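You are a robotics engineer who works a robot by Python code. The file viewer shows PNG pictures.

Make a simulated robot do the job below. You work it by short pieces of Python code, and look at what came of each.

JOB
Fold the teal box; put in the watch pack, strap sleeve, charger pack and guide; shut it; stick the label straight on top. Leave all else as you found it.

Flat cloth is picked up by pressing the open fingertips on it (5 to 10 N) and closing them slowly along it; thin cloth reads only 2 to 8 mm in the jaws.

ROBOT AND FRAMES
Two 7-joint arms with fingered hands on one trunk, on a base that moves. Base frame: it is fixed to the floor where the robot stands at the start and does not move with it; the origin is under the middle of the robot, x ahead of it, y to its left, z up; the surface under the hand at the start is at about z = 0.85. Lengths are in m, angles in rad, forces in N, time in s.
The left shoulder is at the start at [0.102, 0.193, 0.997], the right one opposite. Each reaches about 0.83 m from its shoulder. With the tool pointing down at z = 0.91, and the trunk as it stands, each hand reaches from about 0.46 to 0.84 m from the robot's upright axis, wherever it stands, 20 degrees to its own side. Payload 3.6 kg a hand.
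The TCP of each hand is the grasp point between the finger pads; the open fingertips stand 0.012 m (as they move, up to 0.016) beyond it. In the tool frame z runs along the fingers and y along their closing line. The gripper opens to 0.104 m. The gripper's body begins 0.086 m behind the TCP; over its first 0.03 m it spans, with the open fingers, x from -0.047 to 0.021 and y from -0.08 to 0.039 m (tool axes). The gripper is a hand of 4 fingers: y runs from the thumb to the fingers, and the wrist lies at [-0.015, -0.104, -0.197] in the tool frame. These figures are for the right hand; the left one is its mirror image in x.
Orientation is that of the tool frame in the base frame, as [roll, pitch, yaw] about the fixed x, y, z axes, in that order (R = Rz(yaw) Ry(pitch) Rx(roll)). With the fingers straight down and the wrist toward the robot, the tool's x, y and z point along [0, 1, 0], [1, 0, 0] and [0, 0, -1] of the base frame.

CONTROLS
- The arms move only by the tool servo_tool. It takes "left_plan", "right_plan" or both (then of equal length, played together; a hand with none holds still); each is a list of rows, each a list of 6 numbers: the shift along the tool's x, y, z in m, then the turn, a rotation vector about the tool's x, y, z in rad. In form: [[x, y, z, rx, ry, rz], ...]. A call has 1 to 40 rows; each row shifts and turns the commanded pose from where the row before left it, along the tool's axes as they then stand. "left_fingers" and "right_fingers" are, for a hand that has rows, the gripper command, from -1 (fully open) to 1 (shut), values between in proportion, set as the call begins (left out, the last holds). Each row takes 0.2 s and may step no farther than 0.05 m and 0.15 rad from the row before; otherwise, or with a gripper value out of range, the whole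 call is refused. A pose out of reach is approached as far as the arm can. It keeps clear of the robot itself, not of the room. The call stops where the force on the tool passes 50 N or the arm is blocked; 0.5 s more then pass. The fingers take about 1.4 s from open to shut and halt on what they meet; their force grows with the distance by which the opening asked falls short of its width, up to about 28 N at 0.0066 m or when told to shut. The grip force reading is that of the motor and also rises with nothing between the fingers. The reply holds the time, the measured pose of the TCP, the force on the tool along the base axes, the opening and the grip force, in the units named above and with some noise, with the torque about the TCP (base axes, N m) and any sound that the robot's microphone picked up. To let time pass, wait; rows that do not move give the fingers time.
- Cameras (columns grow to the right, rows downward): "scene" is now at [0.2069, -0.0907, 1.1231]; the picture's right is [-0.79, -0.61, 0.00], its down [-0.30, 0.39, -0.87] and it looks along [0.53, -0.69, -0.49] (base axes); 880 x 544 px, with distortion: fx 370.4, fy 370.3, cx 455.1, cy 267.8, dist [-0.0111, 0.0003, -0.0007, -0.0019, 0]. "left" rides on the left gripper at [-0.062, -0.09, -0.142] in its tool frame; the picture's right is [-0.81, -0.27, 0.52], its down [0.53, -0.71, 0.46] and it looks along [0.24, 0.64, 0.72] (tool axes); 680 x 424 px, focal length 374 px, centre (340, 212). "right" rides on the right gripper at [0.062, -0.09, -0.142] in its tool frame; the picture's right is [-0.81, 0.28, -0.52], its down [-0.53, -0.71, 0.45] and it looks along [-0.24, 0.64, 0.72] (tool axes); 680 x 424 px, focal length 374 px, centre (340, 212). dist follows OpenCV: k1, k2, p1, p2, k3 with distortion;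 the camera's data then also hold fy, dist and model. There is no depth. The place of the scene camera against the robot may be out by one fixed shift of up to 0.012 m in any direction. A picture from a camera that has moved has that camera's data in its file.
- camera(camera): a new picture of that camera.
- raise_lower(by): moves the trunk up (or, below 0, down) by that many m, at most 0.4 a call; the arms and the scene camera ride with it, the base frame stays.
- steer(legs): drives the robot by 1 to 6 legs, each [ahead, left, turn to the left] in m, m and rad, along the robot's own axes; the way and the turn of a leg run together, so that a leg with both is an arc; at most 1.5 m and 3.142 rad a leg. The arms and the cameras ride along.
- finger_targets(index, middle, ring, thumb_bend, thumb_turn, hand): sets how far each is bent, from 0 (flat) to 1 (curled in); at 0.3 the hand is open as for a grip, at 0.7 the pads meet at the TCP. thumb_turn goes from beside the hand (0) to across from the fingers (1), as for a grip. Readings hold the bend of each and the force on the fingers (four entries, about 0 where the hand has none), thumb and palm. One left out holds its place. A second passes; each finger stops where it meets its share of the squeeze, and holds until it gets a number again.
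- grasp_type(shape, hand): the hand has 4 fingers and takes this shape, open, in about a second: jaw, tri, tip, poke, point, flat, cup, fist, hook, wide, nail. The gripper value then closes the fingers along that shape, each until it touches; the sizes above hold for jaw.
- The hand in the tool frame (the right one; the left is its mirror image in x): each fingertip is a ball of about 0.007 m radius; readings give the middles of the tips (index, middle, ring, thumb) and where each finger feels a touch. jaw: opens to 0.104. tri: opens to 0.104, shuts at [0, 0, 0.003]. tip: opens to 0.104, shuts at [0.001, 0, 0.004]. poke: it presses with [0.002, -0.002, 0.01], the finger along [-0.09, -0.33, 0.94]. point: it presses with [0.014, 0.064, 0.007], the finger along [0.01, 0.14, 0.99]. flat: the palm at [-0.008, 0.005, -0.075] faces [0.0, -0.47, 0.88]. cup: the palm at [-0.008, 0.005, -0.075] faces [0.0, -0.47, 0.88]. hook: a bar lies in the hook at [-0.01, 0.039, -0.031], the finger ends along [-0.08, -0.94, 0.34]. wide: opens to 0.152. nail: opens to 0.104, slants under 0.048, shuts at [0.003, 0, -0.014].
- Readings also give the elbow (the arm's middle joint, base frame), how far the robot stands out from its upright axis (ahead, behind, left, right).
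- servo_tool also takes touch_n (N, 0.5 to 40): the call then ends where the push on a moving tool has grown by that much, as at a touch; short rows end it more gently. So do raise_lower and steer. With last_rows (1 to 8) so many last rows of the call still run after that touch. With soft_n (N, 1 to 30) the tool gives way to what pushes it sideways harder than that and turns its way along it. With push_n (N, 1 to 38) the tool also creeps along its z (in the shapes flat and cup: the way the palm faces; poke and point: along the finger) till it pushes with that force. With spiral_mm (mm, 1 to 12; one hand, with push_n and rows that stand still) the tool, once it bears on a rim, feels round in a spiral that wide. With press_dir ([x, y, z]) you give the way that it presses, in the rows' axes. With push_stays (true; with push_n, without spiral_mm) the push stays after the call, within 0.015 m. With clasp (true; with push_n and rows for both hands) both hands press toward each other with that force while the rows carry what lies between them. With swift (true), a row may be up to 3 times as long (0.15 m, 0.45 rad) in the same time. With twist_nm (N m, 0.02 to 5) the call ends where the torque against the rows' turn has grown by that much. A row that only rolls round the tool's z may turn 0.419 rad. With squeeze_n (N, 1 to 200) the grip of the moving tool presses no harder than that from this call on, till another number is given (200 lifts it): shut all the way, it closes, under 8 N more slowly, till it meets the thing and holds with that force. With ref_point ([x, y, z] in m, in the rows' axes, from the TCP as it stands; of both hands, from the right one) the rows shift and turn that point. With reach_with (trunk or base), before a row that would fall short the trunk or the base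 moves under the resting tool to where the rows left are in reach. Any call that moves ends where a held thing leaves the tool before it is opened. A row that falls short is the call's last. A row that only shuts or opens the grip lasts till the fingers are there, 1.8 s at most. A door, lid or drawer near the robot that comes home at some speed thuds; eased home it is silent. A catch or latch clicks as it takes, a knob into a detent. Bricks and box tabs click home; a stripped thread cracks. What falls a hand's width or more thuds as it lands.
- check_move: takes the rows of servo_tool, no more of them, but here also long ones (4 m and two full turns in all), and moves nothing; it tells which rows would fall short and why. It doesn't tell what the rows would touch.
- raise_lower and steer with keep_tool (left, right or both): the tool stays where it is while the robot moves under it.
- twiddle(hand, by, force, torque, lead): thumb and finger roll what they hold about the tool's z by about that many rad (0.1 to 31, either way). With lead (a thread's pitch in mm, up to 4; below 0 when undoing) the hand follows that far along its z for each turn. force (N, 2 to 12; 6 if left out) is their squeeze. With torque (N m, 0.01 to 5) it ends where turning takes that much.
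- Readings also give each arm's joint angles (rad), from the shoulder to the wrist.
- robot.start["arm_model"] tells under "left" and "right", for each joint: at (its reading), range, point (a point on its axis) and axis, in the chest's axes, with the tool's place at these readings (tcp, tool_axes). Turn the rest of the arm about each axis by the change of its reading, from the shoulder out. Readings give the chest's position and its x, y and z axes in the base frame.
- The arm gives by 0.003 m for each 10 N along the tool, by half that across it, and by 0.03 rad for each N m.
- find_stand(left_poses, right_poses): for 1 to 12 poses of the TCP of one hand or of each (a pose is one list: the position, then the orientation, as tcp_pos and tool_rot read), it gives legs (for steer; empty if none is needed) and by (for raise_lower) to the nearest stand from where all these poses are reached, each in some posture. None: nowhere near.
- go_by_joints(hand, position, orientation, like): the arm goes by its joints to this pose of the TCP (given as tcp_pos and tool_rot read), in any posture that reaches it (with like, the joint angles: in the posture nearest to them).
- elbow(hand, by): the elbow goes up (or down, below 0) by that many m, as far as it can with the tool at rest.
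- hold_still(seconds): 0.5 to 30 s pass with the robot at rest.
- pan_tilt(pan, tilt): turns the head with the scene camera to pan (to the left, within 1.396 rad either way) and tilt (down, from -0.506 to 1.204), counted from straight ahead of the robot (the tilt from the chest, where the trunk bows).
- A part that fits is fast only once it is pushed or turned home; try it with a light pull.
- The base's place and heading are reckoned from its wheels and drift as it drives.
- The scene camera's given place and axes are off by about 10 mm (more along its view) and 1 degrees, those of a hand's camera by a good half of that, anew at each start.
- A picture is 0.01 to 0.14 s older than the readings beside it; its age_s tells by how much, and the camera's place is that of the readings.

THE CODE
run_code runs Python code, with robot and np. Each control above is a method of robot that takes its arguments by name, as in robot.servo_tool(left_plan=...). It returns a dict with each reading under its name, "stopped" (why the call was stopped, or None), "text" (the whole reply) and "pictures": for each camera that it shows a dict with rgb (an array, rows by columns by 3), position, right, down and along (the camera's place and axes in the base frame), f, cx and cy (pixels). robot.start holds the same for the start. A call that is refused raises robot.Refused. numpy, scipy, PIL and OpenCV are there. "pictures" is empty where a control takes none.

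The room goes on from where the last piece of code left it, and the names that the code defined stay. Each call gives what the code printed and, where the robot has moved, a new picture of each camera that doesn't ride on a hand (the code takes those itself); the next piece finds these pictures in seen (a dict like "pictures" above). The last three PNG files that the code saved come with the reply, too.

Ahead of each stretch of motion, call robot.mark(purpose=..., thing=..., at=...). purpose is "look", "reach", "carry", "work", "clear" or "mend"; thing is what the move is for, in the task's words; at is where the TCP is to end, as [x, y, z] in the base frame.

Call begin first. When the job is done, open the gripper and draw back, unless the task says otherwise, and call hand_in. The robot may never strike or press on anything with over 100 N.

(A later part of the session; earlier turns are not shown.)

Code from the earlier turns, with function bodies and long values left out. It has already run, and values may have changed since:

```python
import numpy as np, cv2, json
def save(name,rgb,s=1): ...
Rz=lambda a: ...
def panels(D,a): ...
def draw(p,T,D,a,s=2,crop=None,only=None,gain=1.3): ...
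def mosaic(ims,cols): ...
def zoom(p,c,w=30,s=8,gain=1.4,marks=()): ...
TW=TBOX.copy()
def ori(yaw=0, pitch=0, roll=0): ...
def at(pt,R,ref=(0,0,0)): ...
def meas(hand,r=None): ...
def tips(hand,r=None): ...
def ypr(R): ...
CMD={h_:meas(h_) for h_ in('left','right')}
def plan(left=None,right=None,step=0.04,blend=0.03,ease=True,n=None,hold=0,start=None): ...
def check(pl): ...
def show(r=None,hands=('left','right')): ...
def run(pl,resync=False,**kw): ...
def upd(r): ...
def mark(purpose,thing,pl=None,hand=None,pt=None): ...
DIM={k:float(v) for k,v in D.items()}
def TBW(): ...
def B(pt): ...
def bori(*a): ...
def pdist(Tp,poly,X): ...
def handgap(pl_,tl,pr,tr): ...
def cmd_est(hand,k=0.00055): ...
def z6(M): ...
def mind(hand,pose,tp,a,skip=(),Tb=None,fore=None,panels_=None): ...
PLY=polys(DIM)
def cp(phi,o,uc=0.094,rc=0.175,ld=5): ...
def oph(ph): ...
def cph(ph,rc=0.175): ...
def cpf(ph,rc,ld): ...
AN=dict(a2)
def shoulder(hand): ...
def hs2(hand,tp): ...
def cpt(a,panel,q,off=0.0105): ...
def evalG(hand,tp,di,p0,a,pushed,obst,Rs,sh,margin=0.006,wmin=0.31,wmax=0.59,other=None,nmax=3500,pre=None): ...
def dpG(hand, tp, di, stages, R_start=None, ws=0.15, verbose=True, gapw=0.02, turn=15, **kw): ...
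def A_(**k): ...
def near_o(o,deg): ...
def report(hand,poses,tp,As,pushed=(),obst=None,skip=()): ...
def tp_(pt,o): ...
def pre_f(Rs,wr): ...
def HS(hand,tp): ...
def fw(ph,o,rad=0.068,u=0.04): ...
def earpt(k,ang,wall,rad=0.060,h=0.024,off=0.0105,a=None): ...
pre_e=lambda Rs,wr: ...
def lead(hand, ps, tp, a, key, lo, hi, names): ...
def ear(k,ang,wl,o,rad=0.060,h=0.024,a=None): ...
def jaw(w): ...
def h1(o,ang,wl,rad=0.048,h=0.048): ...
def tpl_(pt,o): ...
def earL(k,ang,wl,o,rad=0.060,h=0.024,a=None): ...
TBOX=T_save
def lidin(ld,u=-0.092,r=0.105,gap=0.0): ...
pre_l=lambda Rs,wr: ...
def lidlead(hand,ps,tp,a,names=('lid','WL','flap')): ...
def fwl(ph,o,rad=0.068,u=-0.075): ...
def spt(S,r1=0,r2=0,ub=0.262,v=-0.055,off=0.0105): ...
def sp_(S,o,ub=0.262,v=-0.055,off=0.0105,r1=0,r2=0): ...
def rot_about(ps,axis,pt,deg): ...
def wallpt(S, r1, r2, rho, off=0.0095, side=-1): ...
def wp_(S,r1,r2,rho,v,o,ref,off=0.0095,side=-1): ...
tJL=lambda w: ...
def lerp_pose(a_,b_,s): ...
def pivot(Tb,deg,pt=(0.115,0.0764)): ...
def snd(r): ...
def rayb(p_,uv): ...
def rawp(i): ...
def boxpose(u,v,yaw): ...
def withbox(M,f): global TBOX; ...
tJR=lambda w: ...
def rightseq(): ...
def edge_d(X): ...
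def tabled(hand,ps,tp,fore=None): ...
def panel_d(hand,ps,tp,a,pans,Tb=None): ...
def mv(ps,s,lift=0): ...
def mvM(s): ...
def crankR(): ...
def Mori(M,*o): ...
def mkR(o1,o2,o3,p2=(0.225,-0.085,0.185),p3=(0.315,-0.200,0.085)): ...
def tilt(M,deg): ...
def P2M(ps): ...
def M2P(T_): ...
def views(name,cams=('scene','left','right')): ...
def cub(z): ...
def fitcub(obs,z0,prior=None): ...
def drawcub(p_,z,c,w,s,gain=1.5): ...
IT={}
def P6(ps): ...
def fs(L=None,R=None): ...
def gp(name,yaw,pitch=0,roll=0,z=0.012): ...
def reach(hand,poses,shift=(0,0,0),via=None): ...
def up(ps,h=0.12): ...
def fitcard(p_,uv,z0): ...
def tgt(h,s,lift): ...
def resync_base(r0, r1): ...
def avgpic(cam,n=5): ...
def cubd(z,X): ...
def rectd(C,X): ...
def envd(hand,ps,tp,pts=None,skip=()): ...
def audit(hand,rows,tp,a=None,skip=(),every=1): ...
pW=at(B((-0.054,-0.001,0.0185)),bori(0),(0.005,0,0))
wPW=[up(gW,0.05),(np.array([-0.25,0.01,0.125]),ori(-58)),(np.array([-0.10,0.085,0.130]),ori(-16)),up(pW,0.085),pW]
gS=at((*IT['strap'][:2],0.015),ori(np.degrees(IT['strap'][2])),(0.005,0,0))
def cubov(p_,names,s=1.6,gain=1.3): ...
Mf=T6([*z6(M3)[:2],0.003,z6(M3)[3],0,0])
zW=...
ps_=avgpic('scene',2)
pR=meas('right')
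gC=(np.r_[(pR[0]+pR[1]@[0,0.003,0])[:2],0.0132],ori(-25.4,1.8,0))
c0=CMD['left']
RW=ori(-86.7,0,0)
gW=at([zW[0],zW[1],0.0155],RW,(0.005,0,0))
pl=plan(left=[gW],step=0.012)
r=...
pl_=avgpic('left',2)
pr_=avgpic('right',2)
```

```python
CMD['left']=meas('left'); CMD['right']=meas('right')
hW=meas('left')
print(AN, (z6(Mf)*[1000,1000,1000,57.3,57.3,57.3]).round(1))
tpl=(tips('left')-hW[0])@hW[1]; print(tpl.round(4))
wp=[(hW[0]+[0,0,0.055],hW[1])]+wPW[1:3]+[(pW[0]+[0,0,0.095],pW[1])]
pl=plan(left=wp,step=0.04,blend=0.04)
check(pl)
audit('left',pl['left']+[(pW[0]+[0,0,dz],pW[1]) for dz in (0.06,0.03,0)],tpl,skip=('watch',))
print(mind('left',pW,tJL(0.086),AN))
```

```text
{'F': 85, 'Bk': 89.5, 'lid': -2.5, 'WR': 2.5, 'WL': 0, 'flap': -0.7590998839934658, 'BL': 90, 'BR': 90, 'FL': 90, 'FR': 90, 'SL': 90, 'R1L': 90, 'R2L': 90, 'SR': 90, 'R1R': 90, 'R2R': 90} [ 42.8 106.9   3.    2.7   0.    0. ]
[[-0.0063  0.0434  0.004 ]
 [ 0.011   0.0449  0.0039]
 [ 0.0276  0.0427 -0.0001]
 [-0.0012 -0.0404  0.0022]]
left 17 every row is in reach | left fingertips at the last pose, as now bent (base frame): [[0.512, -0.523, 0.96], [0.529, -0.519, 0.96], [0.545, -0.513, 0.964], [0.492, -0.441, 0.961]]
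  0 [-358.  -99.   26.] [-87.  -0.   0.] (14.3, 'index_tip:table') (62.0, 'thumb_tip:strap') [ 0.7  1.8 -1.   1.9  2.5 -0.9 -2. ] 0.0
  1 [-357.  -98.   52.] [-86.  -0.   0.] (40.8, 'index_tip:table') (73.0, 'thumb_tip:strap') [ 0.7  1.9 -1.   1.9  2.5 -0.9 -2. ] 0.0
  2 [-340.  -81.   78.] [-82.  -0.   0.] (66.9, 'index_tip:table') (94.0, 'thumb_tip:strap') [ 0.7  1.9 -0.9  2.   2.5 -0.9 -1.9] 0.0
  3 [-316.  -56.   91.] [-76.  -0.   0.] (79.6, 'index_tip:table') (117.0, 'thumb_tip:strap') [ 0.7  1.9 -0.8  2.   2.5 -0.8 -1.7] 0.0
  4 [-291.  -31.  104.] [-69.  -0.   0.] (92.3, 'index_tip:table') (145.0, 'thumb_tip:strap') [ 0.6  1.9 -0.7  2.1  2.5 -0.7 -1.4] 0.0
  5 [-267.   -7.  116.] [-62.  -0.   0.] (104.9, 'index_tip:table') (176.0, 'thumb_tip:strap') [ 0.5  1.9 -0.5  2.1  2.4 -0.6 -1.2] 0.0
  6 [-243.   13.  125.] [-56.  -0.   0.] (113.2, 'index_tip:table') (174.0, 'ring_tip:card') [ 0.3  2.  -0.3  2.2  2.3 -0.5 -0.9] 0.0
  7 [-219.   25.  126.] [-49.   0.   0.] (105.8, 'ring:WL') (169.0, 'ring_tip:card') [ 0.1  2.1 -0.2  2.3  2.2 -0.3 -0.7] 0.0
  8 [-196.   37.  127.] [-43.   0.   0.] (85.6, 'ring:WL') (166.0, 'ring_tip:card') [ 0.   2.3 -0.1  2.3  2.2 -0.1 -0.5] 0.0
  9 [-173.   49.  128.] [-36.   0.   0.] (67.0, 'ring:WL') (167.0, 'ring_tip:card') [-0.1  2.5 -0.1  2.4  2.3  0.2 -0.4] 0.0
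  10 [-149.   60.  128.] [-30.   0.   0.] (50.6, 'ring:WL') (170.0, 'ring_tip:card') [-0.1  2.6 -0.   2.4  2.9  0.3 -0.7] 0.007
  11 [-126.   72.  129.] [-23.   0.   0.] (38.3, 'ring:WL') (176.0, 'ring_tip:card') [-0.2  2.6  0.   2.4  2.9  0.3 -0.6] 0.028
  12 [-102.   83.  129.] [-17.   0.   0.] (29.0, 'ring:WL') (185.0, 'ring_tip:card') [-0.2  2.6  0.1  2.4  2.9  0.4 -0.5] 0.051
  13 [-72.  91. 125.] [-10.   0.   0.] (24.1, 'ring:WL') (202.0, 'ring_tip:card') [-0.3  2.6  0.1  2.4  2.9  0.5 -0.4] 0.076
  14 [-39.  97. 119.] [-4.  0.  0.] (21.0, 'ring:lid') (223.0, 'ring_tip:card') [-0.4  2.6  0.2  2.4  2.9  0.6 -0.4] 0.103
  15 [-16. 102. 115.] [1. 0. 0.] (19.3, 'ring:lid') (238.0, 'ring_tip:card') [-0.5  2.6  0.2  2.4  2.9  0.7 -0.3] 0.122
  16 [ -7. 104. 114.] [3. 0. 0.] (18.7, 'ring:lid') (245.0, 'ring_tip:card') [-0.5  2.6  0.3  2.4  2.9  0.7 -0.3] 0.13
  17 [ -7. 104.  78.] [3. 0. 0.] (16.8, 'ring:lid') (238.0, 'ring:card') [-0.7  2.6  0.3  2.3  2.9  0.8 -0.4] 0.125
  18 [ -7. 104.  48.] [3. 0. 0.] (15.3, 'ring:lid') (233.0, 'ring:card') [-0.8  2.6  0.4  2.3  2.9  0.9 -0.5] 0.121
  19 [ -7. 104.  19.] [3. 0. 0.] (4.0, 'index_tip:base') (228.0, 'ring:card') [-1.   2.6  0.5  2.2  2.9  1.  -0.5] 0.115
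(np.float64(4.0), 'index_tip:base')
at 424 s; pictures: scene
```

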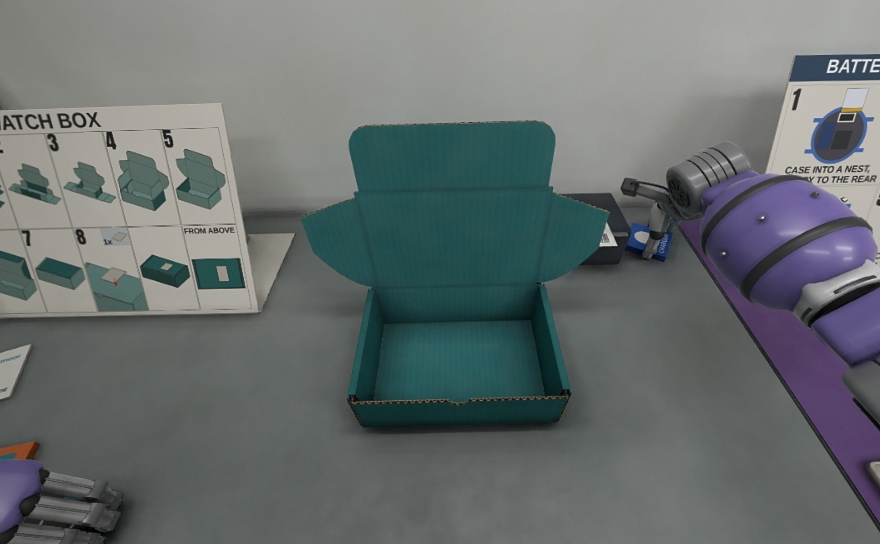

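```python
pl2={'left':pl['left']+[(pW[0]+[0,0,dz],pW[1]) for dz in (0.06,0.03,0)]}
check(pl2)
mark('carry','watch pack',pt=pW[0])
r=run(pl); show(hands=('left',)); snd(r)
pl_=avgpic('left',2); ps_=avgpic('scene',2)
save('a.png',draw(pl_,TBOX,DIM,AN,s=1.6)); save('b.png',draw(ps_,TBOX,DIM,AN,s=2.5,crop=(250,100,650,450)))
```

```text
left 20 every row is in reach | left fingertips at the last pose, as now bent (base frame): [[0.512, -0.523, 0.865], [0.529, -0.519, 0.865], [0.545, -0.513, 0.869], [0.492, -0.441, 0.866]]
t 429.5 stopped: None {'left_touch': [[-0.0052, 0.0385, 0.0046], [0.0115, 0.0384, 0.004], [0.0264, 0.038, -0.0002], [-0.0006, -0.0365, 0.0034]], 'right_touch': [[0.0057, 0.0408, 0.0012], [-0.011, 0.0386, 0.0035], [-0.0271, 0.0383, 0.0022], [-0.0003, -0.0304, 0.0034]], "left joints allow a turn about the tool's z of": [4.363, -1.396]}
  left tcp [ -6.7 102.6 113.1] cmd err [-0.1 -1.1 -0.4] ypr [2.9 0.1 0. ] F [-0.3  1.3 -0.7] gap 0.0682 ff [6.8, 3.6, 2.6, 0.0, 13.0, 0.0] bend [0.42, 0.42, 0.43, 0.46, 0.99]
     tips [[-3.6, 145.4, 109.8], [-20.2, 145.1, 108.7], [-36.0, 143.9, 113.5], [-4.0, 61.2, 109.5]] elbow [-295.  -43.  246.] q [ 1.51  0.57 -1.27  2.24  0.6  -1.78  1.41]
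Traceback (most recent call last):
  File "code206", line 7, in <module>
    save('a.png',draw(pl_,TBOX,DIM,AN,s=1.6)); save('b.png',draw(ps_,TBOX,DIM,AN,s=2.5,crop=(250,100,650,450)))
                                               ~~~~^^^^^^^^^^^^^^^^^^^^^^^^^^^^^^^^^^^^^^^^^^^^^^^^^^^^^^^^^^^^
  File "code1", line 12, in save
    im.save(name)
    ~~~~~~~^^^^^^
ValueError: cannot write empty image
at 430 s; pictures: scene, a.png
```

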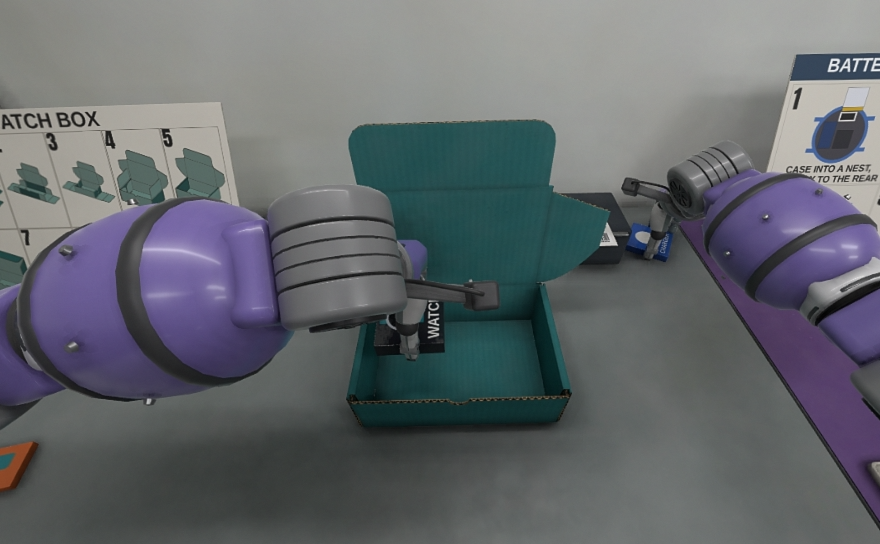

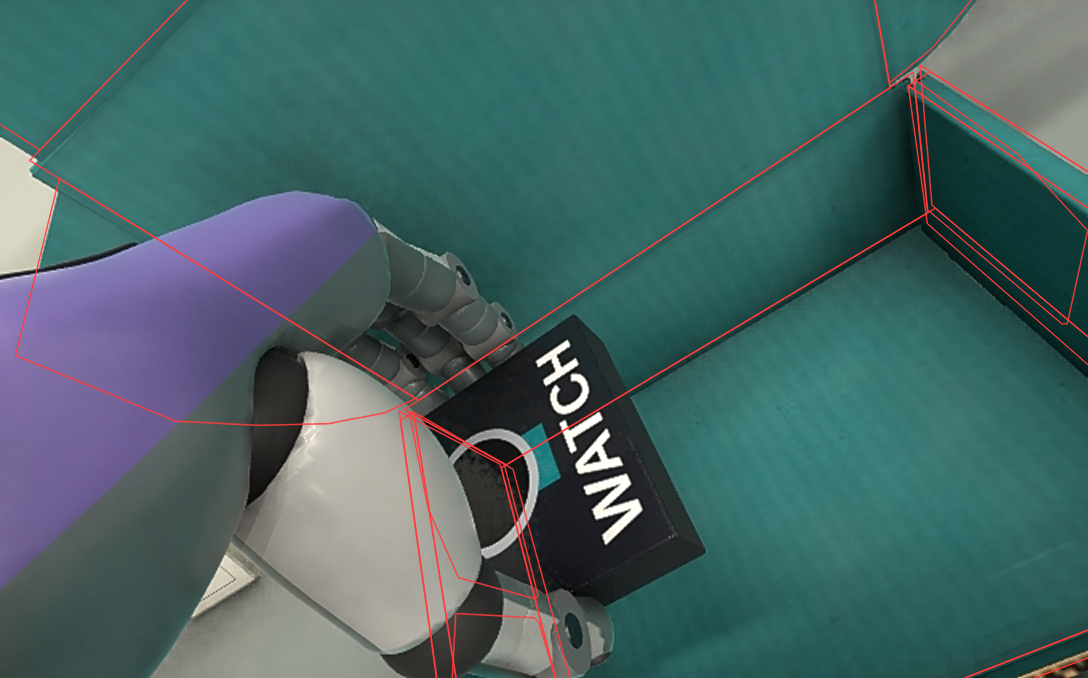

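```python
CMD['left']=meas('left')
tgt=(pW[0]+[0,0,-0.0005],pW[1])
pl=plan(left=[tgt],step=0.03); pl['left']=pl['left'][:-1]+[lerp_pose(pl['left'][-2],tgt,0.7),tgt]
print([(x[0][2]*1000).round() for x in pl['left']])
r=run(pl); show(hands=('left',)); snd(r)
if np.linalg.norm(r['left_ft_force'])<8:
    mark('clear','watch pack',pt=pW[0]+[0,0,0.09])
    r=upd(robot.servo_tool(left_plan=[[0]*6],left_fingers=1-2*0.086/0.104)); show(hands=('left',)); snd(r)
pl_=avgpic('left',2)
save('a.png',draw(pl_,TBOX,DIM,AN,s=1.6))
```

```text
[np.float64(102.0), np.float64(78.0), np.float64(53.0), np.float64(29.0), np.float64(21.0), np.float64(18.0)]
t 431.6 stopped: None {'left_touch': [[-0.0061, 0.0381, 0.0042], [0.0106, 0.0378, 0.0043], [0.0268, 0.0388, 0.0], [-0.0001, -0.0359, 0.0029]], 'right_touch': [[0.0062, 0.0399, 0.0009], [-0.0105, 0.039, 0.0043], [-0.0276, 0.0391, 0.0023], [0.0004, -0.0302, 0.0029]], "left joints allow a turn about the tool's z of": [4.189, -1.571]}
  left tcp [ -6.5 105.6  19.3] cmd err [0.1 1.8 1.3] ypr [ 2.9  0.1 -0.1] F [ 0.1 -0.5 -1. ] gap 0.0678 ff [6.8, 3.6, 2.7, 0.1, 13.0, 0.0] bend [0.42, 0.42, 0.43, 0.46, 0.99]
     tips [[-3.4, 148.3, 16.0], [-20.0, 148.0, 14.8], [-35.8, 146.8, 19.6], [-3.8, 64.2, 15.7]] elbow [-299.  -68.  206.] q [ 1.35  0.59 -1.41  2.12  0.37 -1.58  1.43]
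t 432.8 stopped: None {'left_mean force': [-0.2, -0.15, -0.25], 'right_mean force': [0.17, 0.0, 0.17], 'right_touch': [[0.006, 0.0395, 0.0], [-0.011, 0.0391, 0.0033], [-0.028, 0.0384, 0.0024], [0.0, -0.0311, 0.0031]], "left joints allow a turn about the tool's z of": [4.189, -1.571]}
  left tcp [ -6.5 105.7  19.6] cmd err [0.1 1.9 1.6] ypr [2.9 0.1 0. ] F [-0.5  1.   0.1] gap 0.0852 ff [0.1, 0.1, 0.0, 0.0, 0.0, 0.1] bend [0.37, 0.37, 0.37, 0.38, 0.98]
     tips [[-3.3, 156.6, 15.2], [-20.5, 154.4, 15.8], [-35.6, 154.2, 19.7], [-3.8, 54.4, 16.7]] elbow [-299.  -68.  206.] q [ 1.35  0.59 -1.41  2.12  0.37 -1.58  1.43]
at 433 s; pictures: scene, a.png
```

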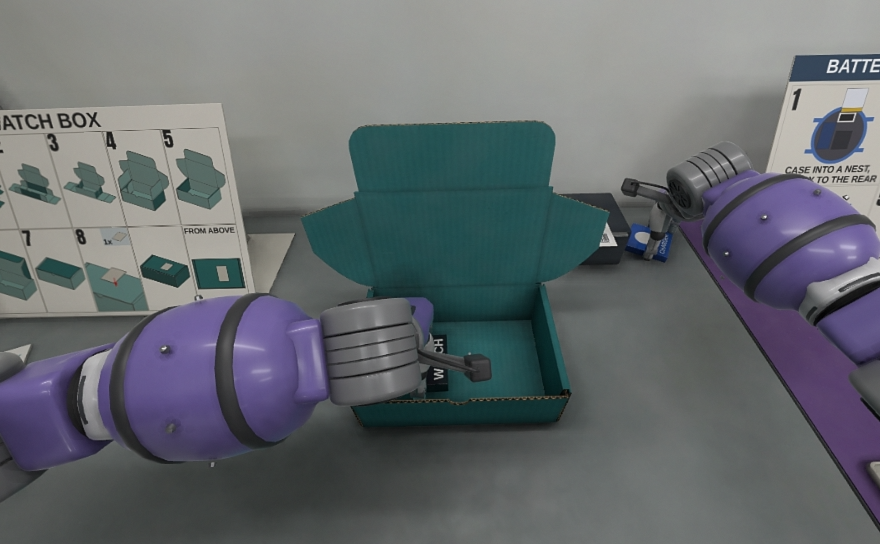

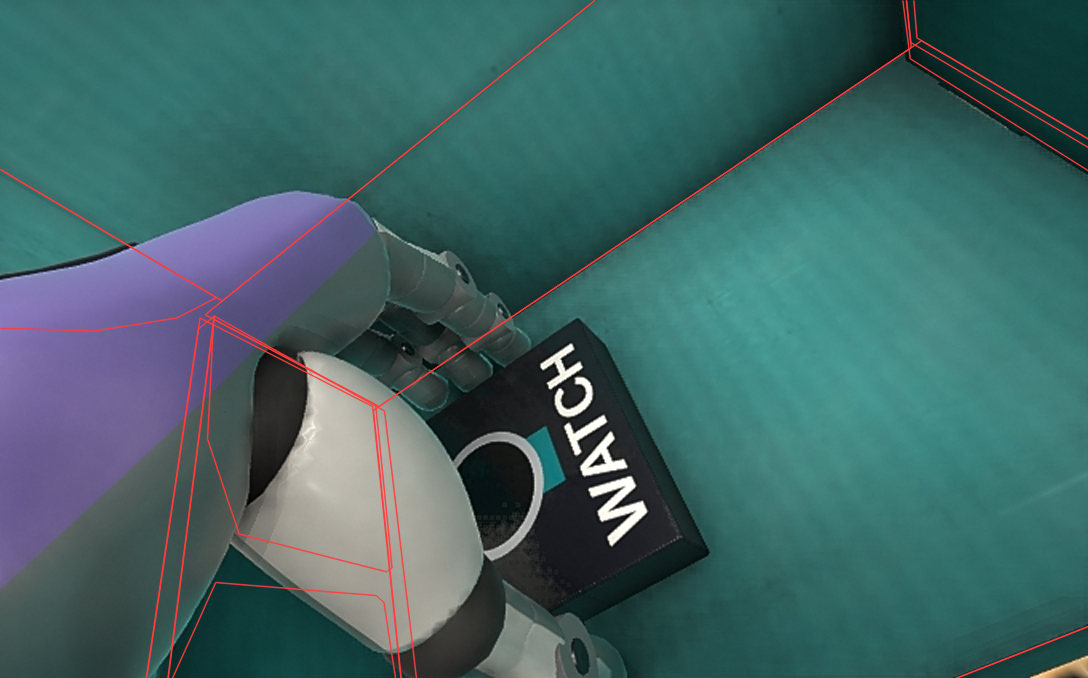

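```python
CMD['left']=meas('left'); h=CMD['left']
del IT['watch']
wp=[(h[0]+[0,0,0.10],h[1]),(np.array([-0.16,0.07,0.13]),ori(4,0,0)),(np.array([-0.38,0.02,0.11]),ori(10,0,0)),(np.r_[gS[0][:2],0.052],gS[1])]
pl=plan(left=wp,step=0.045,blend=0.03)
check({'left':pl['left']+[gS]})
for x in pl['left']: print((x[0]*1000).round(),mind('left',x,tJL(0.086),AN),envd('left',x,tJL(0.086)))
```

```text
left 18 every row is in reach | left fingertips at the last pose, as now bent (base frame): [[0.981, -0.256, 0.86], [0.996, -0.248, 0.86], [1.01, -0.24, 0.864], [0.938, -0.165, 0.861]]
[ -6. 106.  32.] (np.float64(9.9), 'ring:Bk') (230.0, 'ring_tip:card')
[ -6. 106.  62.] (np.float64(10.9), 'ring:lid') (234.0, 'ring_tip:card')
[ -7. 106. 105.] (np.float64(13.2), 'ring:lid') (240.0, 'ring_tip:card')
[-40.  98. 122.] (np.float64(20.3), 'ring:WL') (216.0, 'ring_tip:card')
[-81.  88. 125.] (np.float64(28.3), 'ring:WL') (185.0, 'ring_tip:card')
[-123.   79.  127.] (np.float64(38.8), 'middle:WL') (159.0, 'ring_tip:card')
[-164.   69.  129.] (np.float64(58.3), 'index_tip:WL') (141.0, 'ring_tip:card')
[-205.   60.  126.] (np.float64(89.6), 'index_tip:WL') (131.0, 'ring_tip:card')
[-247.   50.  122.] (np.float64(110.6), 'index_tip:table') (131.0, 'middle_tip:card')
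[-288.   41.  118.] (np.float64(106.8), 'index_tip:table') (135.0, 'index_tip:card')
[-330.   31.  115.] (np.float64(103.1), 'index_tip:table') (140.0, 'index_tip:card')
[-371.   22.  110.] (np.float64(99.0), 'index_tip:table') (127.0, 'thumb_tip:strap')
[-408.    6.   98.] (np.float64(86.4), 'index_tip:table') (93.0, 'thumb_tip:strap')
[-444.  -12.   83.] (np.float64(71.1), 'index_tip:table') (66.0, 'thumb_tip:strap')
[-479.  -30.   67.] (np.float64(55.8), 'index_tip:table') (52.0, 'thumb_tip:strap')
[-504.  -43.   57.] (np.float64(45.1), 'index_tip:table') (44.0, 'thumb_tip:strap')
[-515.  -48.   52.] (np.float64(40.5), 'index_tip:table') (40.0, 'middle_tip:strap')
at 433 s; pictures: scene
```

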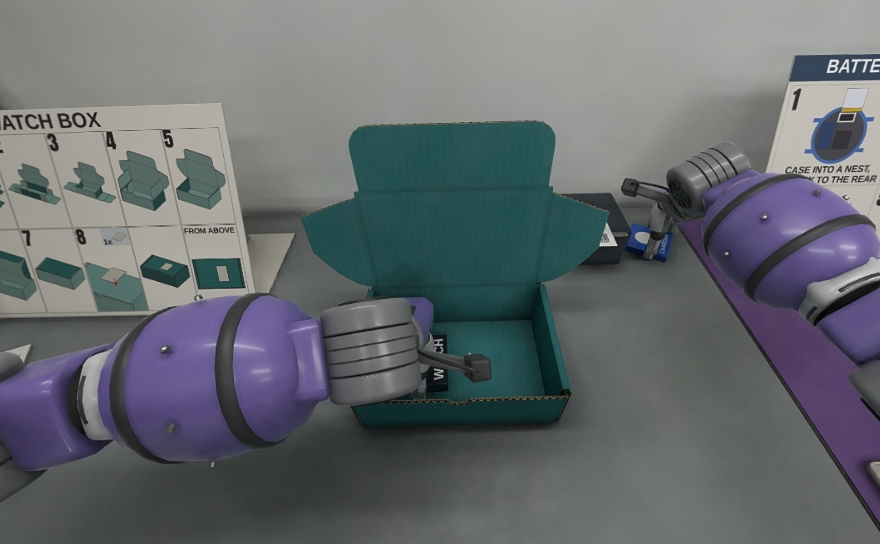

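```python
mark('reach','strap sleeve',pt=gS[0])
r=run(pl); show(hands=('left',)); snd(r)
pl_=avgpic('left',4); ps_=avgpic('scene',2)
save('a.png',cubov(pl_,['strap','guide'],s=1.8)); save('b.png',np.clip(np.asarray(pl_['rgb'])*1.2,0,255),1.8)
```

```text
t 436.6 stopped: None {'right_touch': [[0.0059, 0.0399, 0.0017], [-0.0103, 0.0394, 0.0032], [-0.0286, 0.0389, 0.0018], [0.0003, -0.0307, 0.0028]], "left joints allow a turn about the tool's z of": [0.0, 0.0]}
  left tcp [-516.   -46.8   50.5] cmd err [-1.4  1.4 -1.5] ypr [14.4  0.3  0.2] F [ 0.9 -0.2  0.2] gap 0.0852 ff [0.0, 0.0, 0.0, 0.0, 0.0, 0.0] bend [0.37, 0.37, 0.37, 0.38, 0.98]
     tips [[-523.0, 3.8, 46.2], [-539.5, -1.8, 46.9], [-554.2, -5.0, 50.8], [-503.2, -96.5, 47.5]] elbow [-434. -352.  445.] q [ 1.04  1.97 -1.39  1.86  1.52 -0.16  0.27]
at 437 s; pictures: scene, a.png, b.png
```

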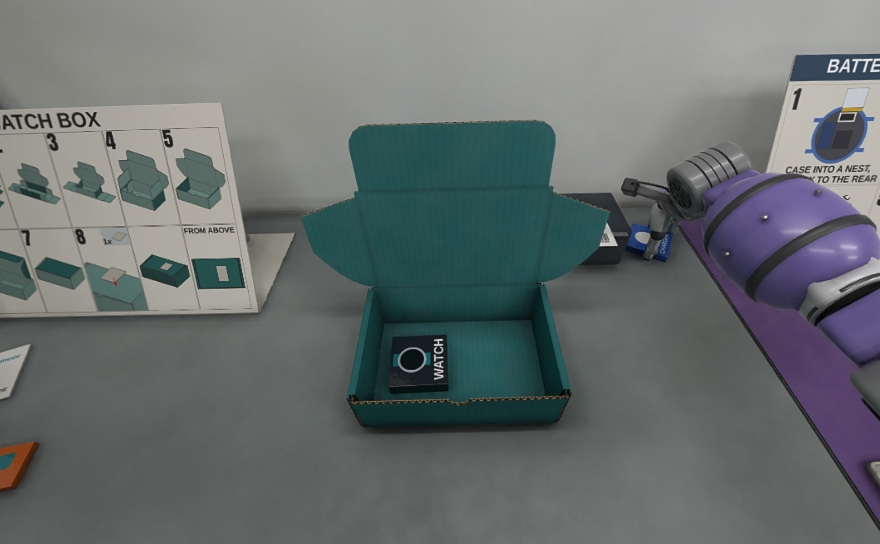

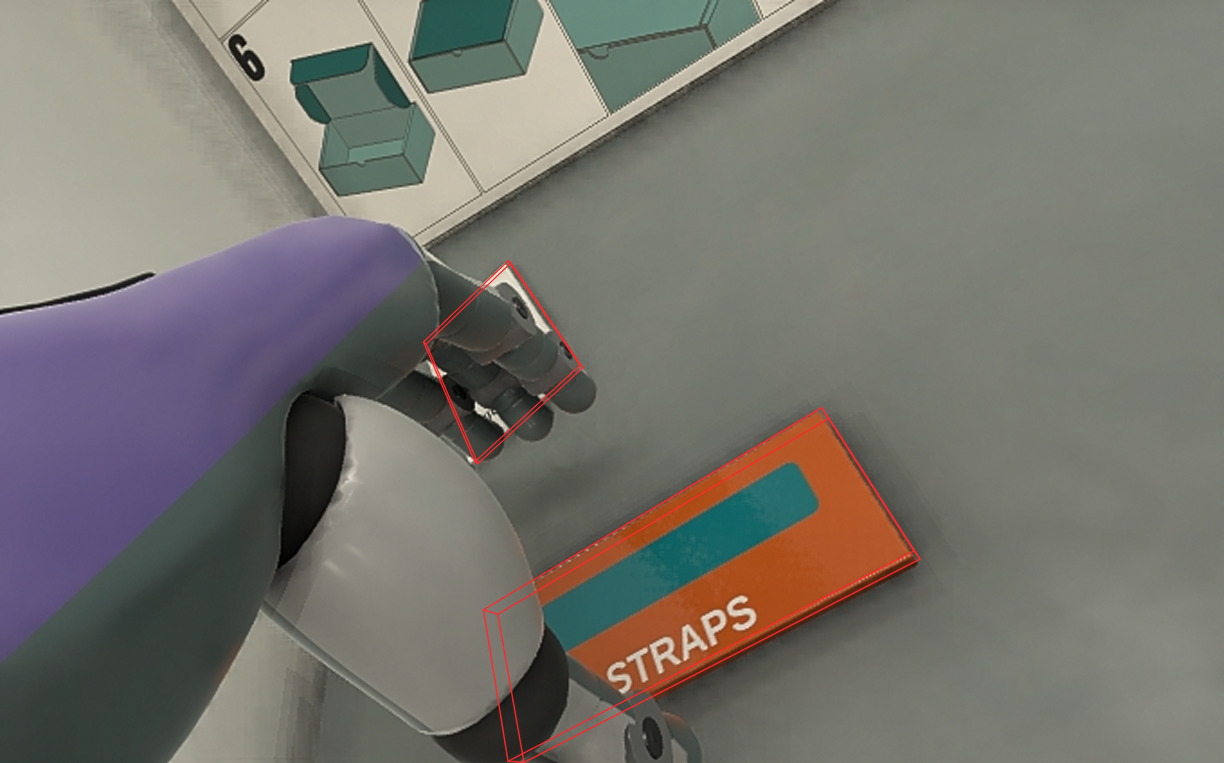

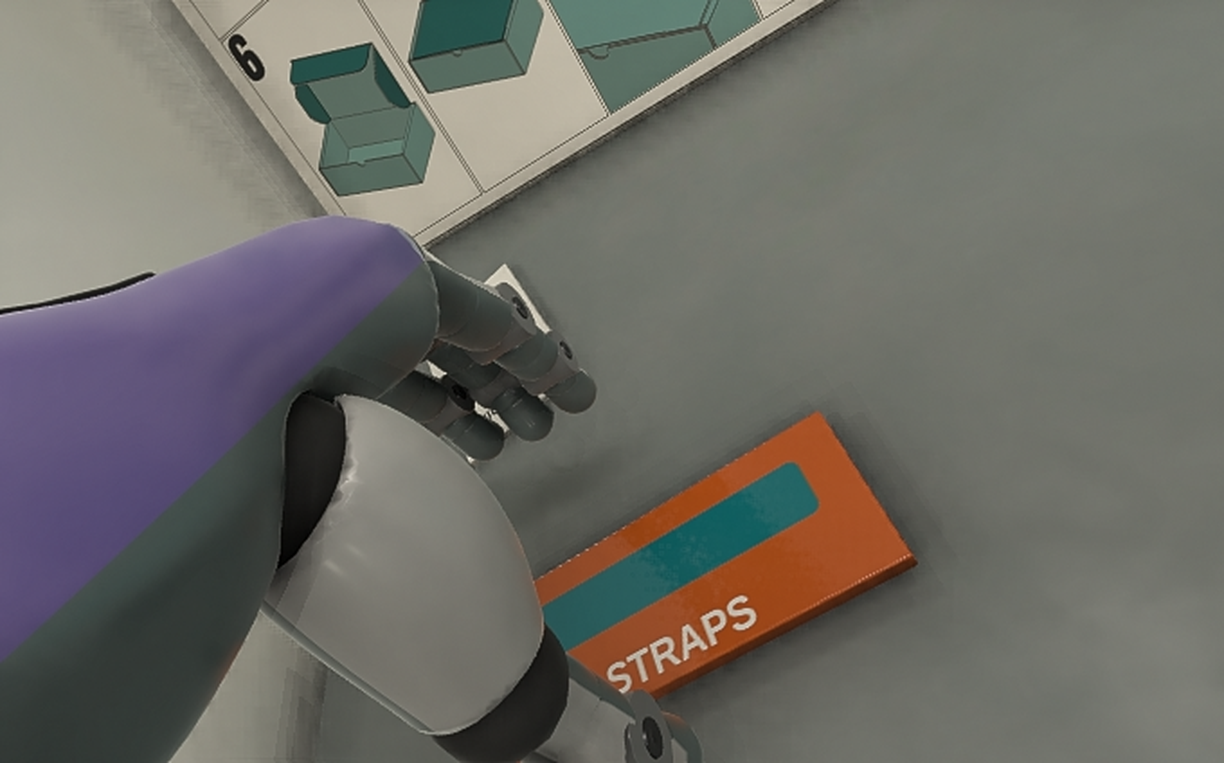

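```python
CMD['left']=meas('left'); h=CMD['left']
RS=ori(14.9,0.8,0); cS=np.array([-0.5205,-0.0500,0.0]); gS=at(cS+[0,0,0.0135],RS,(0.005,0,0))
pl=plan(left=[gS],step=0.014)
check({'left':pl['left']+[up(gS,-0.004)]})
r=run(pl,left_fingers=1-2*0.066/0.104); show(hands=('left',))
if np.linalg.norm(r['left_ft_force'])<1.8:
    CMD['left']=meas('left'); h=CMD['left']
    r=run({'left':[up(h,-0.0008*k) for k in range(1,8)]},touch_n=1.5); show(hands=('left',))
pl_=avgpic('left',4); save('a.png',cubov(pl_,['strap','guide'],s=1.8))
```

```text
left 4 every row is in reach | left fingertips at the last pose, as now bent (base frame): [[0.98, -0.254, 0.857], [0.995, -0.246, 0.857], [1.009, -0.238, 0.861], [0.936, -0.163, 0.857]]
t 437.7 stopped: None {'right_touch': [[0.0065, 0.0393, 0.0023], [-0.011, 0.039, 0.0042], [-0.0277, 0.0393, 0.0014], [-0.0001, -0.0302, 0.0024]], "left joints allow a turn about the tool's z of": [0.0, 0.0]}
  left tcp [-515.4  -48.9   15. ] cmd err [ 0.3 -0.2  1.5] ypr [15.4  0.6 -0.1] F [-0.   0.6 -0.7] gap 0.0637 ff [0.0, 0.1, 0.0, 0.0, 0.0, 0.1] bend [0.45, 0.44, 0.44, 0.46, 0.99]
     tips [[-521.0, -8.6, 11.3], [-536.5, -12.7, 10.9], [-551.9, -16.8, 15.3], [-505.2, -86.4, 11.7]] elbow [-440. -351.  415.] q [ 1.19  1.89 -1.57  1.81  1.16 -0.14  0.58]
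t 439.4 stopped: stopped in row 6 (left hand): the force on the tool changed by as much as was asked; the commanded pose now lies on the row's line, as far along as the tool got {'left_touch': [None, None, None, [-0.0041, -0.0446, 0.0107]], 'right_touch': [[0.0063, 0.0387, 0.002], [-0.0109, 0.0395, 0.0041], [-0.028, 0.0388, 0.0024], [0.0001, -0.0307, 0.0036]], "left joints allow a turn about the tool's z of": [0.0, 0.0], 'stopped in row 6 (left hand)': "the force on the tool changed by as much as was asked; the commanded pose now lies on the row's line, as far along as the tool got"}
  left tcp [-514.9  -48.5   11.6] cmd err [0. 0. 0.] ypr [15.4  0.5  0. ] F [ 0.1 -0.3  0.3] gap 0.0654 ff [0.0, 0.2, 0.0, 0.0, 0.3, 0.1] bend [0.45, 0.44, 0.44, 0.46, 0.99]
     tips [[-520.5, -8.2, 7.8], [-536.0, -12.3, 7.4], [-551.4, -16.5, 11.8], [-504.3, -87.7, 8.6]] elbow [-440. -352.  414.] q [ 1.2   1.88 -1.59  1.81  1.14 -0.14  0.59]
at 439 s; pictures: scene, a.png
```

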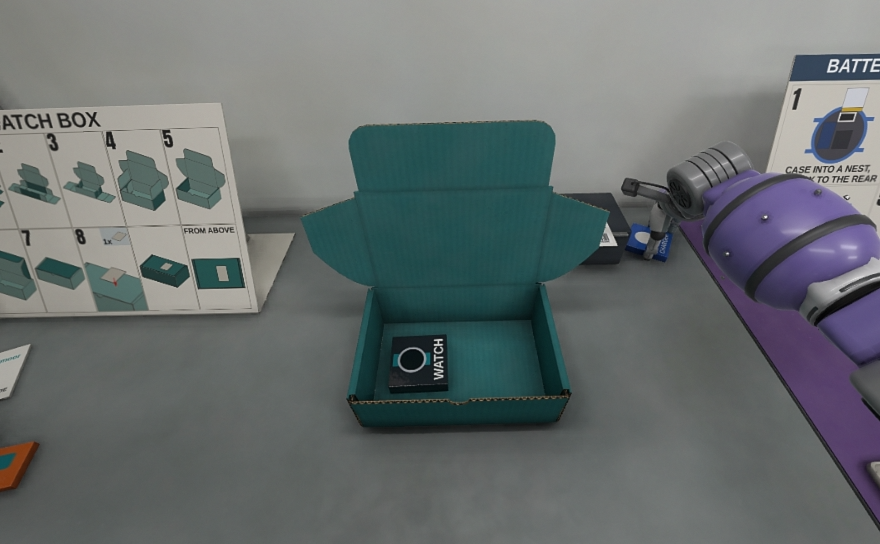

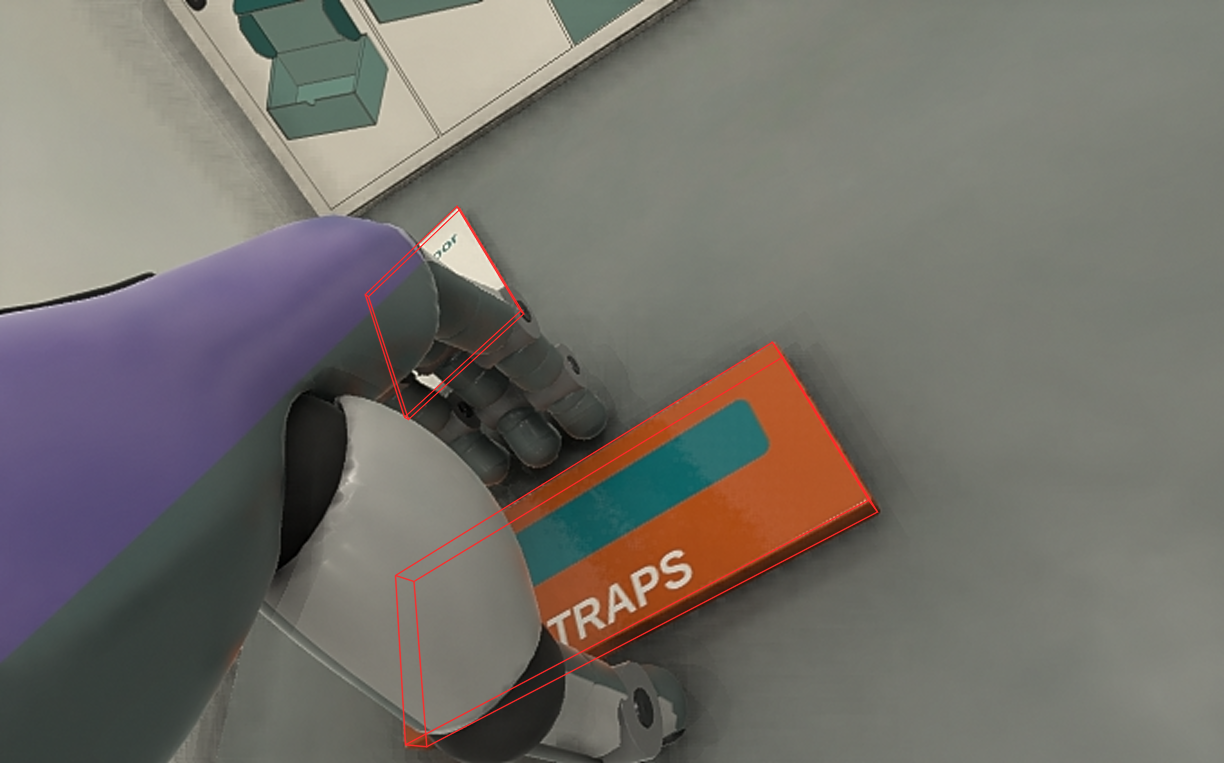

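```python
r=upd(robot.servo_tool(left_plan=[[0]*6],left_fingers=1,squeeze_n=12)); show(hands=('left',)); snd(r)
pl_=avgpic('left',6); save('a.png',cubov(pl_,['strap','guide'],s=1.8))
save('b.png',mosaic([zoom(pl_,(255,140),w=45,s=8,gain=1.2),zoom(pl_,(470,265),w=45,s=8,gain=1.4)],2))
```

```text
t 440.8 stopped: None {'left_mean force': [0.03, 0.02, 1.35], 'left_touch': [[-0.0063, 0.0231, 0.004], [0.0107, 0.0231, 0.0049], [0.0275, 0.0233, 0.0026], [-0.0008, -0.028, 0.004]], 'right_mean force': [0.11, -0.23, 0.7], 'right_touch': [[0.0062, 0.0394, 0.0023], [-0.0106, 0.0386, 0.0038], [-0.0281, 0.0392, 0.0015], [-0.0005, -0.0308, 0.0029]], "left joints allow a turn about the tool's z of": [0.0, 0.0]}
  left tcp [-515.1  -49.    11.6] cmd err [-0.2 -0.5  0. ] ypr [15.4  0.5  0. ] F [ 0.5 -0.9  3.2] gap 0.0454 ff [4.8, 1.9, 1.7, 0.0, 10.5, 0.0] bend [0.54, 0.54, 0.55, 0.51, 1.0]
     tips [[-516.3, -19.6, 7.5], [-532.9, -23.9, 8.4], [-548.8, -29.2, 11.9], [-506.0, -79.1, 8.3]] elbow [-441. -350.  414.] q [ 1.19  1.88 -1.58  1.8   1.15 -0.13  0.58]
at 441 s; pictures: scene, a.png, b.png
```

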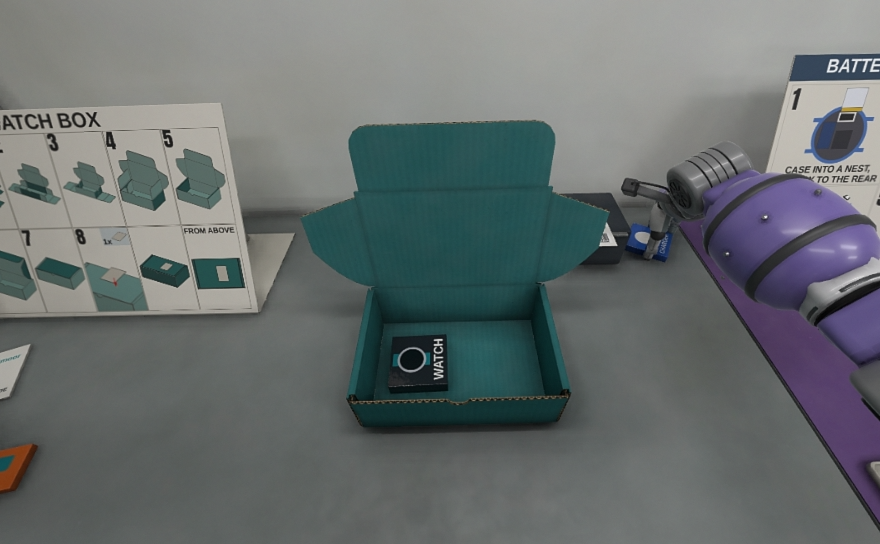

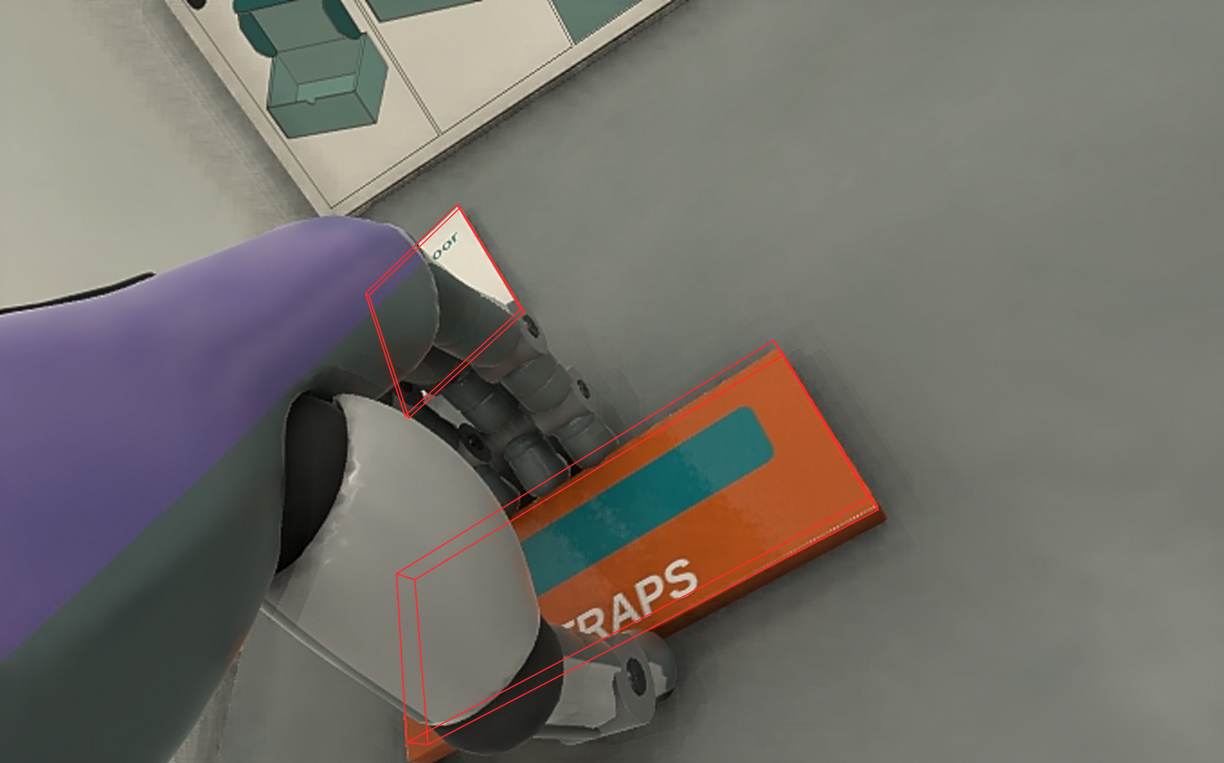

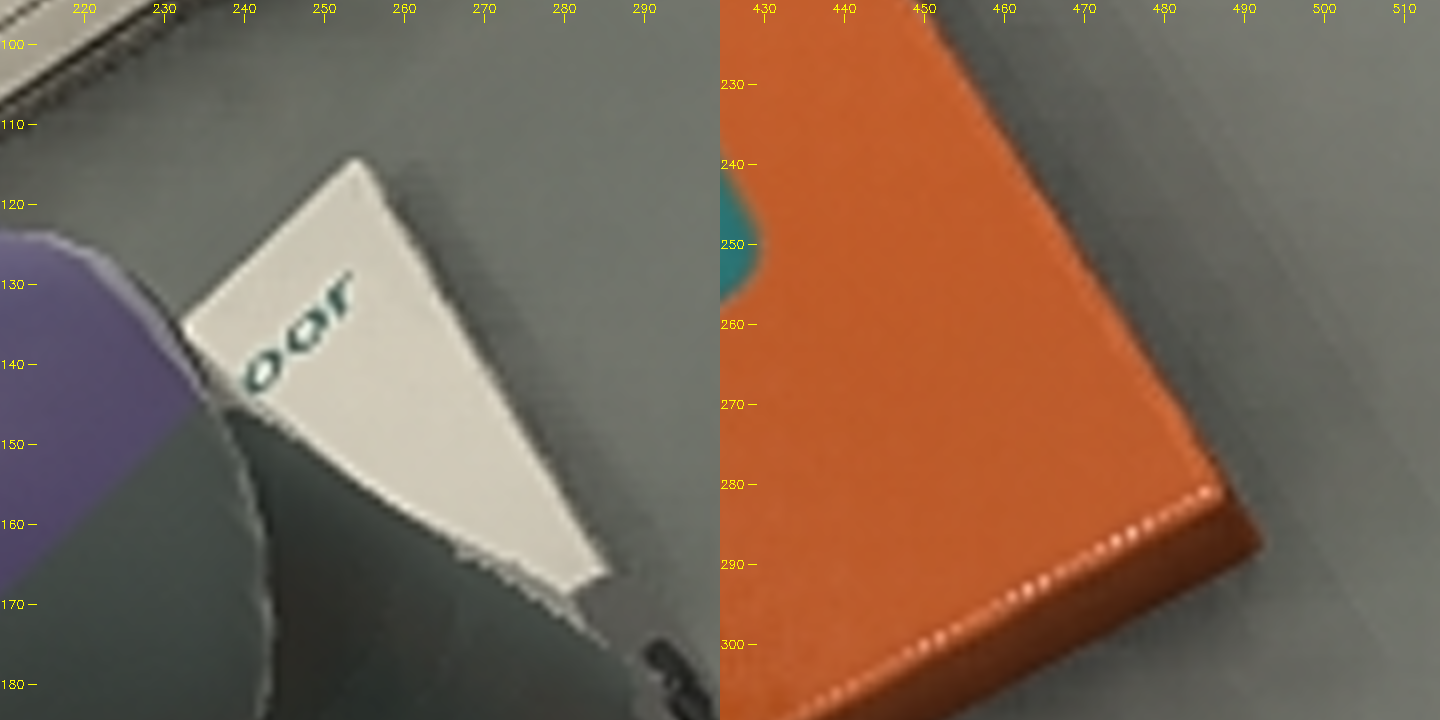

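```python
CMD['left']=cmd_est('left'); CMD['right']=meas('right'); hL=CMD['left']; hR=CMD['right']
# strap centre in the tool frame
zS=IT['strap'].copy(); cS=np.array([-0.5194,-0.0495,0.004])+Rz(zS[2])@[0.0,-0.0033,0]
refS=hL[1].T@(cS-meas('left')[0]); print(refS*1000)
RP=bori(-89.6,0.5,0); pS=at(B([0.040,0.003,0.004]),RP,refS); print((pS[0]*1000).round(1),ypr(RP), TBW()[:3,3])
wl=[up(hL,0.055),(np.array([-0.33,0.01,0.12]),ori(-20,0,0)),(np.array([-0.10,0.065,0.14]),ori(-62,0,0)),up(pS,0.098)]
wr=[up(hR,0.06),(np.array([0.375,0.25,0.11]),ori(-22,1,0)),(np.array([0.34,0.12,0.13]),ori(-12,1,0))]
pl=plan(left=wl,right=wr,step=0.04,blend=0.03)
check({'left':pl['left']+[up(pS,d) for d in (0.06,0.03,0)],'right':pl['right']})
def itemd(ps,ref,size,a=None):
    a_,b_,h_=size; g=np.array([[x*a_/2,y*b_/2,z*h_/2] for x in np.linspace(-1,1,9) for y in np.linspace(-1,1,7) for z in(-1,1)])
    X=(g+ref)@ps[1].T+ps[0]; P=panels(DIM,a or AN); Tb=np.linalg.inv(TW)@TBOX
    return min((round(float(pdist(Tb@P[k],q,X).min())*1000),k) for k,q in PLY.items())
refC=np.array([0.002,0.0045,0.007])
for x,y in zip(pl['left'],pl['right']): print((x[0]*1000).round(),mind('left',x,tJL(0.05),AN),itemd(x,refS,(0.1344,0.0494,0.008)),'|',(y[0]*1000).round(),mind('right',y,jaw(0.07),AN),envd('right',y,jaw(0.07),skip=('charger',)),handgap(x,tJL(0.05),y,jaw(0.07)))
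for d in (0.07,0.04,0.01,0): print(d,mind('left',up(pS,d),tJL(0.065),AN),itemd(up(pS,d),refS,(0.1344,0.0494,0.008)))
```

```text
[ 4.2821 -2.7244  7.5769]
[ 85.5 107.6  11.6] [-86.9   0.5   0. ] [0.0428 0.1069 0.    ]
left 23 every row is in reach | left fingertips at the last pose, as now bent (base frame): [[0.387, -0.507, 0.86], [0.391, -0.524, 0.86], [0.397, -0.539, 0.864], [0.446, -0.494, 0.86]]
right 20 every row is in reach | right fingertips at the last pose, as now bent (base frame): [[0.179, -0.627, 0.975], [0.163, -0.625, 0.977], [0.146, -0.625, 0.981], [0.172, -0.545, 0.977]]
[-515.  -49.   23.] (np.float64(11.9), 'index_tip:table') (381, 'SL') | [379. 355.  18.] (np.float64(5.9), 'thumb_tip:table') (32.0, 'thenar:disp') (770, 'camera', 'camera')
[-515.  -49.   50.] (np.float64(38.8), 'index_tip:table') (381, 'SL') | [379. 355.  30.] (np.float64(17.7), 'thumb_tip:table') (32.0, 'thumb:disp') (771, 'camera', 'camera')
[-491.  -41.   74.] (np.float64(62.4), 'index_tip:table') (358, 'SL') | [379. 355.  47.] (np.float64(34.5), 'thumb_tip:table') (32.0, 'thumb:disp') (755, 'camera', 'camera')
[-456.  -30.   84.] (np.float64(72.3), 'index_tip:table') (321, 'SL') | [379. 353.  63.] (np.float64(51.2), 'thumb_tip:table') (34.0, 'thumb:disp') (733, 'camera', 'camera')
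[-422.  -19.   94.] (np.float64(82.2), 'index_tip:table') (284, 'SL') | [379. 343.  76.] (np.float64(64.1), 'thumb_tip:table') (38.0, 'thumb_tip:disp') (704, 'palm', 'camera')
[-387.   -8.  104.] (np.float64(92.2), 'index_tip:table') (248, 'SL') | [378. 328.  82.] (np.float64(70.6), 'thumb_tip:table') (43.0, 'thumb_tip:disp') (660, 'palm', 'camera')
[-352.    3.  114.] (np.float64(102.1), 'index_tip:table') (213, 'SL') | [377. 312.  88.] (np.float64(64.0), 'camera:WR') (52.0, 'thumb_tip:disp') (616, 'palm', 'camera')
[-317.   13.  121.] (np.float64(109.5), 'index_tip:table') (179, 'SL') | [377. 296.  94.] (np.float64(59.4), 'camera:WR') (64.0, 'thumb_tip:disp') (573, 'index', 'camera')
[-281.   22.  124.] (np.float64(112.8), 'index_tip:table') (145, 'SL') | [376. 280.  99.] (np.float64(58.5), 'camera:WR') (70.0, 'index_tip:disp') (529, 'index', 'camera')
[-245.   30.  127.] (np.float64(115.9), 'index_tip:table') (112, 'SL') | [376. 265. 105.] (np.float64(61.1), 'camera:WR') (70.0, 'index_tip:disp') (486, 'index', 'camera')
[-209.   39.  131.] (np.float64(96.2), 'ring:WL') (83, 'SL') | [374. 249. 110.] (np.float64(65.6), 'camera:WR') (73.0, 'index_tip:disp') (443, 'index', 'camera')
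[-172.   48.  134.] (np.float64(71.9), 'ring:WL') (58, 'SL') | [370. 232. 113.] (np.float64(71.3), 'camera:WR') (76.0, 'index_tip:disp') (398, 'index', 'camera')
[-136.   56.  137.] (np.float64(51.6), 'index_tip:R1L') (44, 'R1L') | [366. 216. 115.] (np.float64(79.4), 'camera:WR') (81.0, 'index_tip:disp') (354, 'index', 'camera')
[-100.   65.  139.] (np.float64(43.9), 'index_tip:R1L') (41, 'WL') | [362. 200. 118.] (np.float64(89.9), 'camera:WR') (89.0, 'index_tip:disp') (311, 'index', 'camera')
[-62.  74. 134.] (np.float64(43.5), 'thumb_tip:R1L') (33, 'WL') | [357. 184. 120.] (np.float64(102.3), 'camera:WR') (98.0, 'index_tip:label') (270, 'index', 'camera')
[-25.  82. 128.] (np.float64(34.8), 'thumb_tip:R1L') (26, 'lid') | [353. 168. 123.] (np.float64(111.3), 'thumb_tip:table') (104.0, 'index_tip:label') (232, 'index', 'camera')
[ 12.  91. 122.] (np.float64(48.6), 'palm:lid') (19, 'lid') | [349. 152. 125.] (np.float64(113.8), 'thumb_tip:table') (112.0, 'index_tip:label') (197, 'index', 'camera')
[ 49.  99. 116.] (np.float64(41.4), 'wrist:flap') (13, 'lid') | [344. 136. 128.] (np.float64(116.3), 'thumb_tip:table') (122.0, 'index_tip:label') (167, 'palm', 'camera')
[ 74. 105. 111.] (np.float64(29.6), 'wrist:flap') (9, 'lid') | [341. 125. 129.] (np.float64(118.0), 'thumb_tip:table') (130.0, 'index_tip:label') (150, 'palm', 'camera')
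[ 86. 108. 110.] (np.float64(24.7), 'wrist:flap') (8, 'lid') | [340. 120. 130.] (np.float64(118.7), 'palm:WR') (134.0, 'index_tip:label') (144, 'palm', 'camera')
0.07 (np.float64(16.2), 'ring_tip:R2R') (7, 'Bk')
0.04 (np.float64(5.2), 'ring:R2R') (6, 'Bk')
0.01 (np.float64(4.0), 'ring:R2R') (6, 'Bk')
0 (np.float64(-2.6), 'index_tip:base') (0, 'base')
at 441 s; pictures: scene
```

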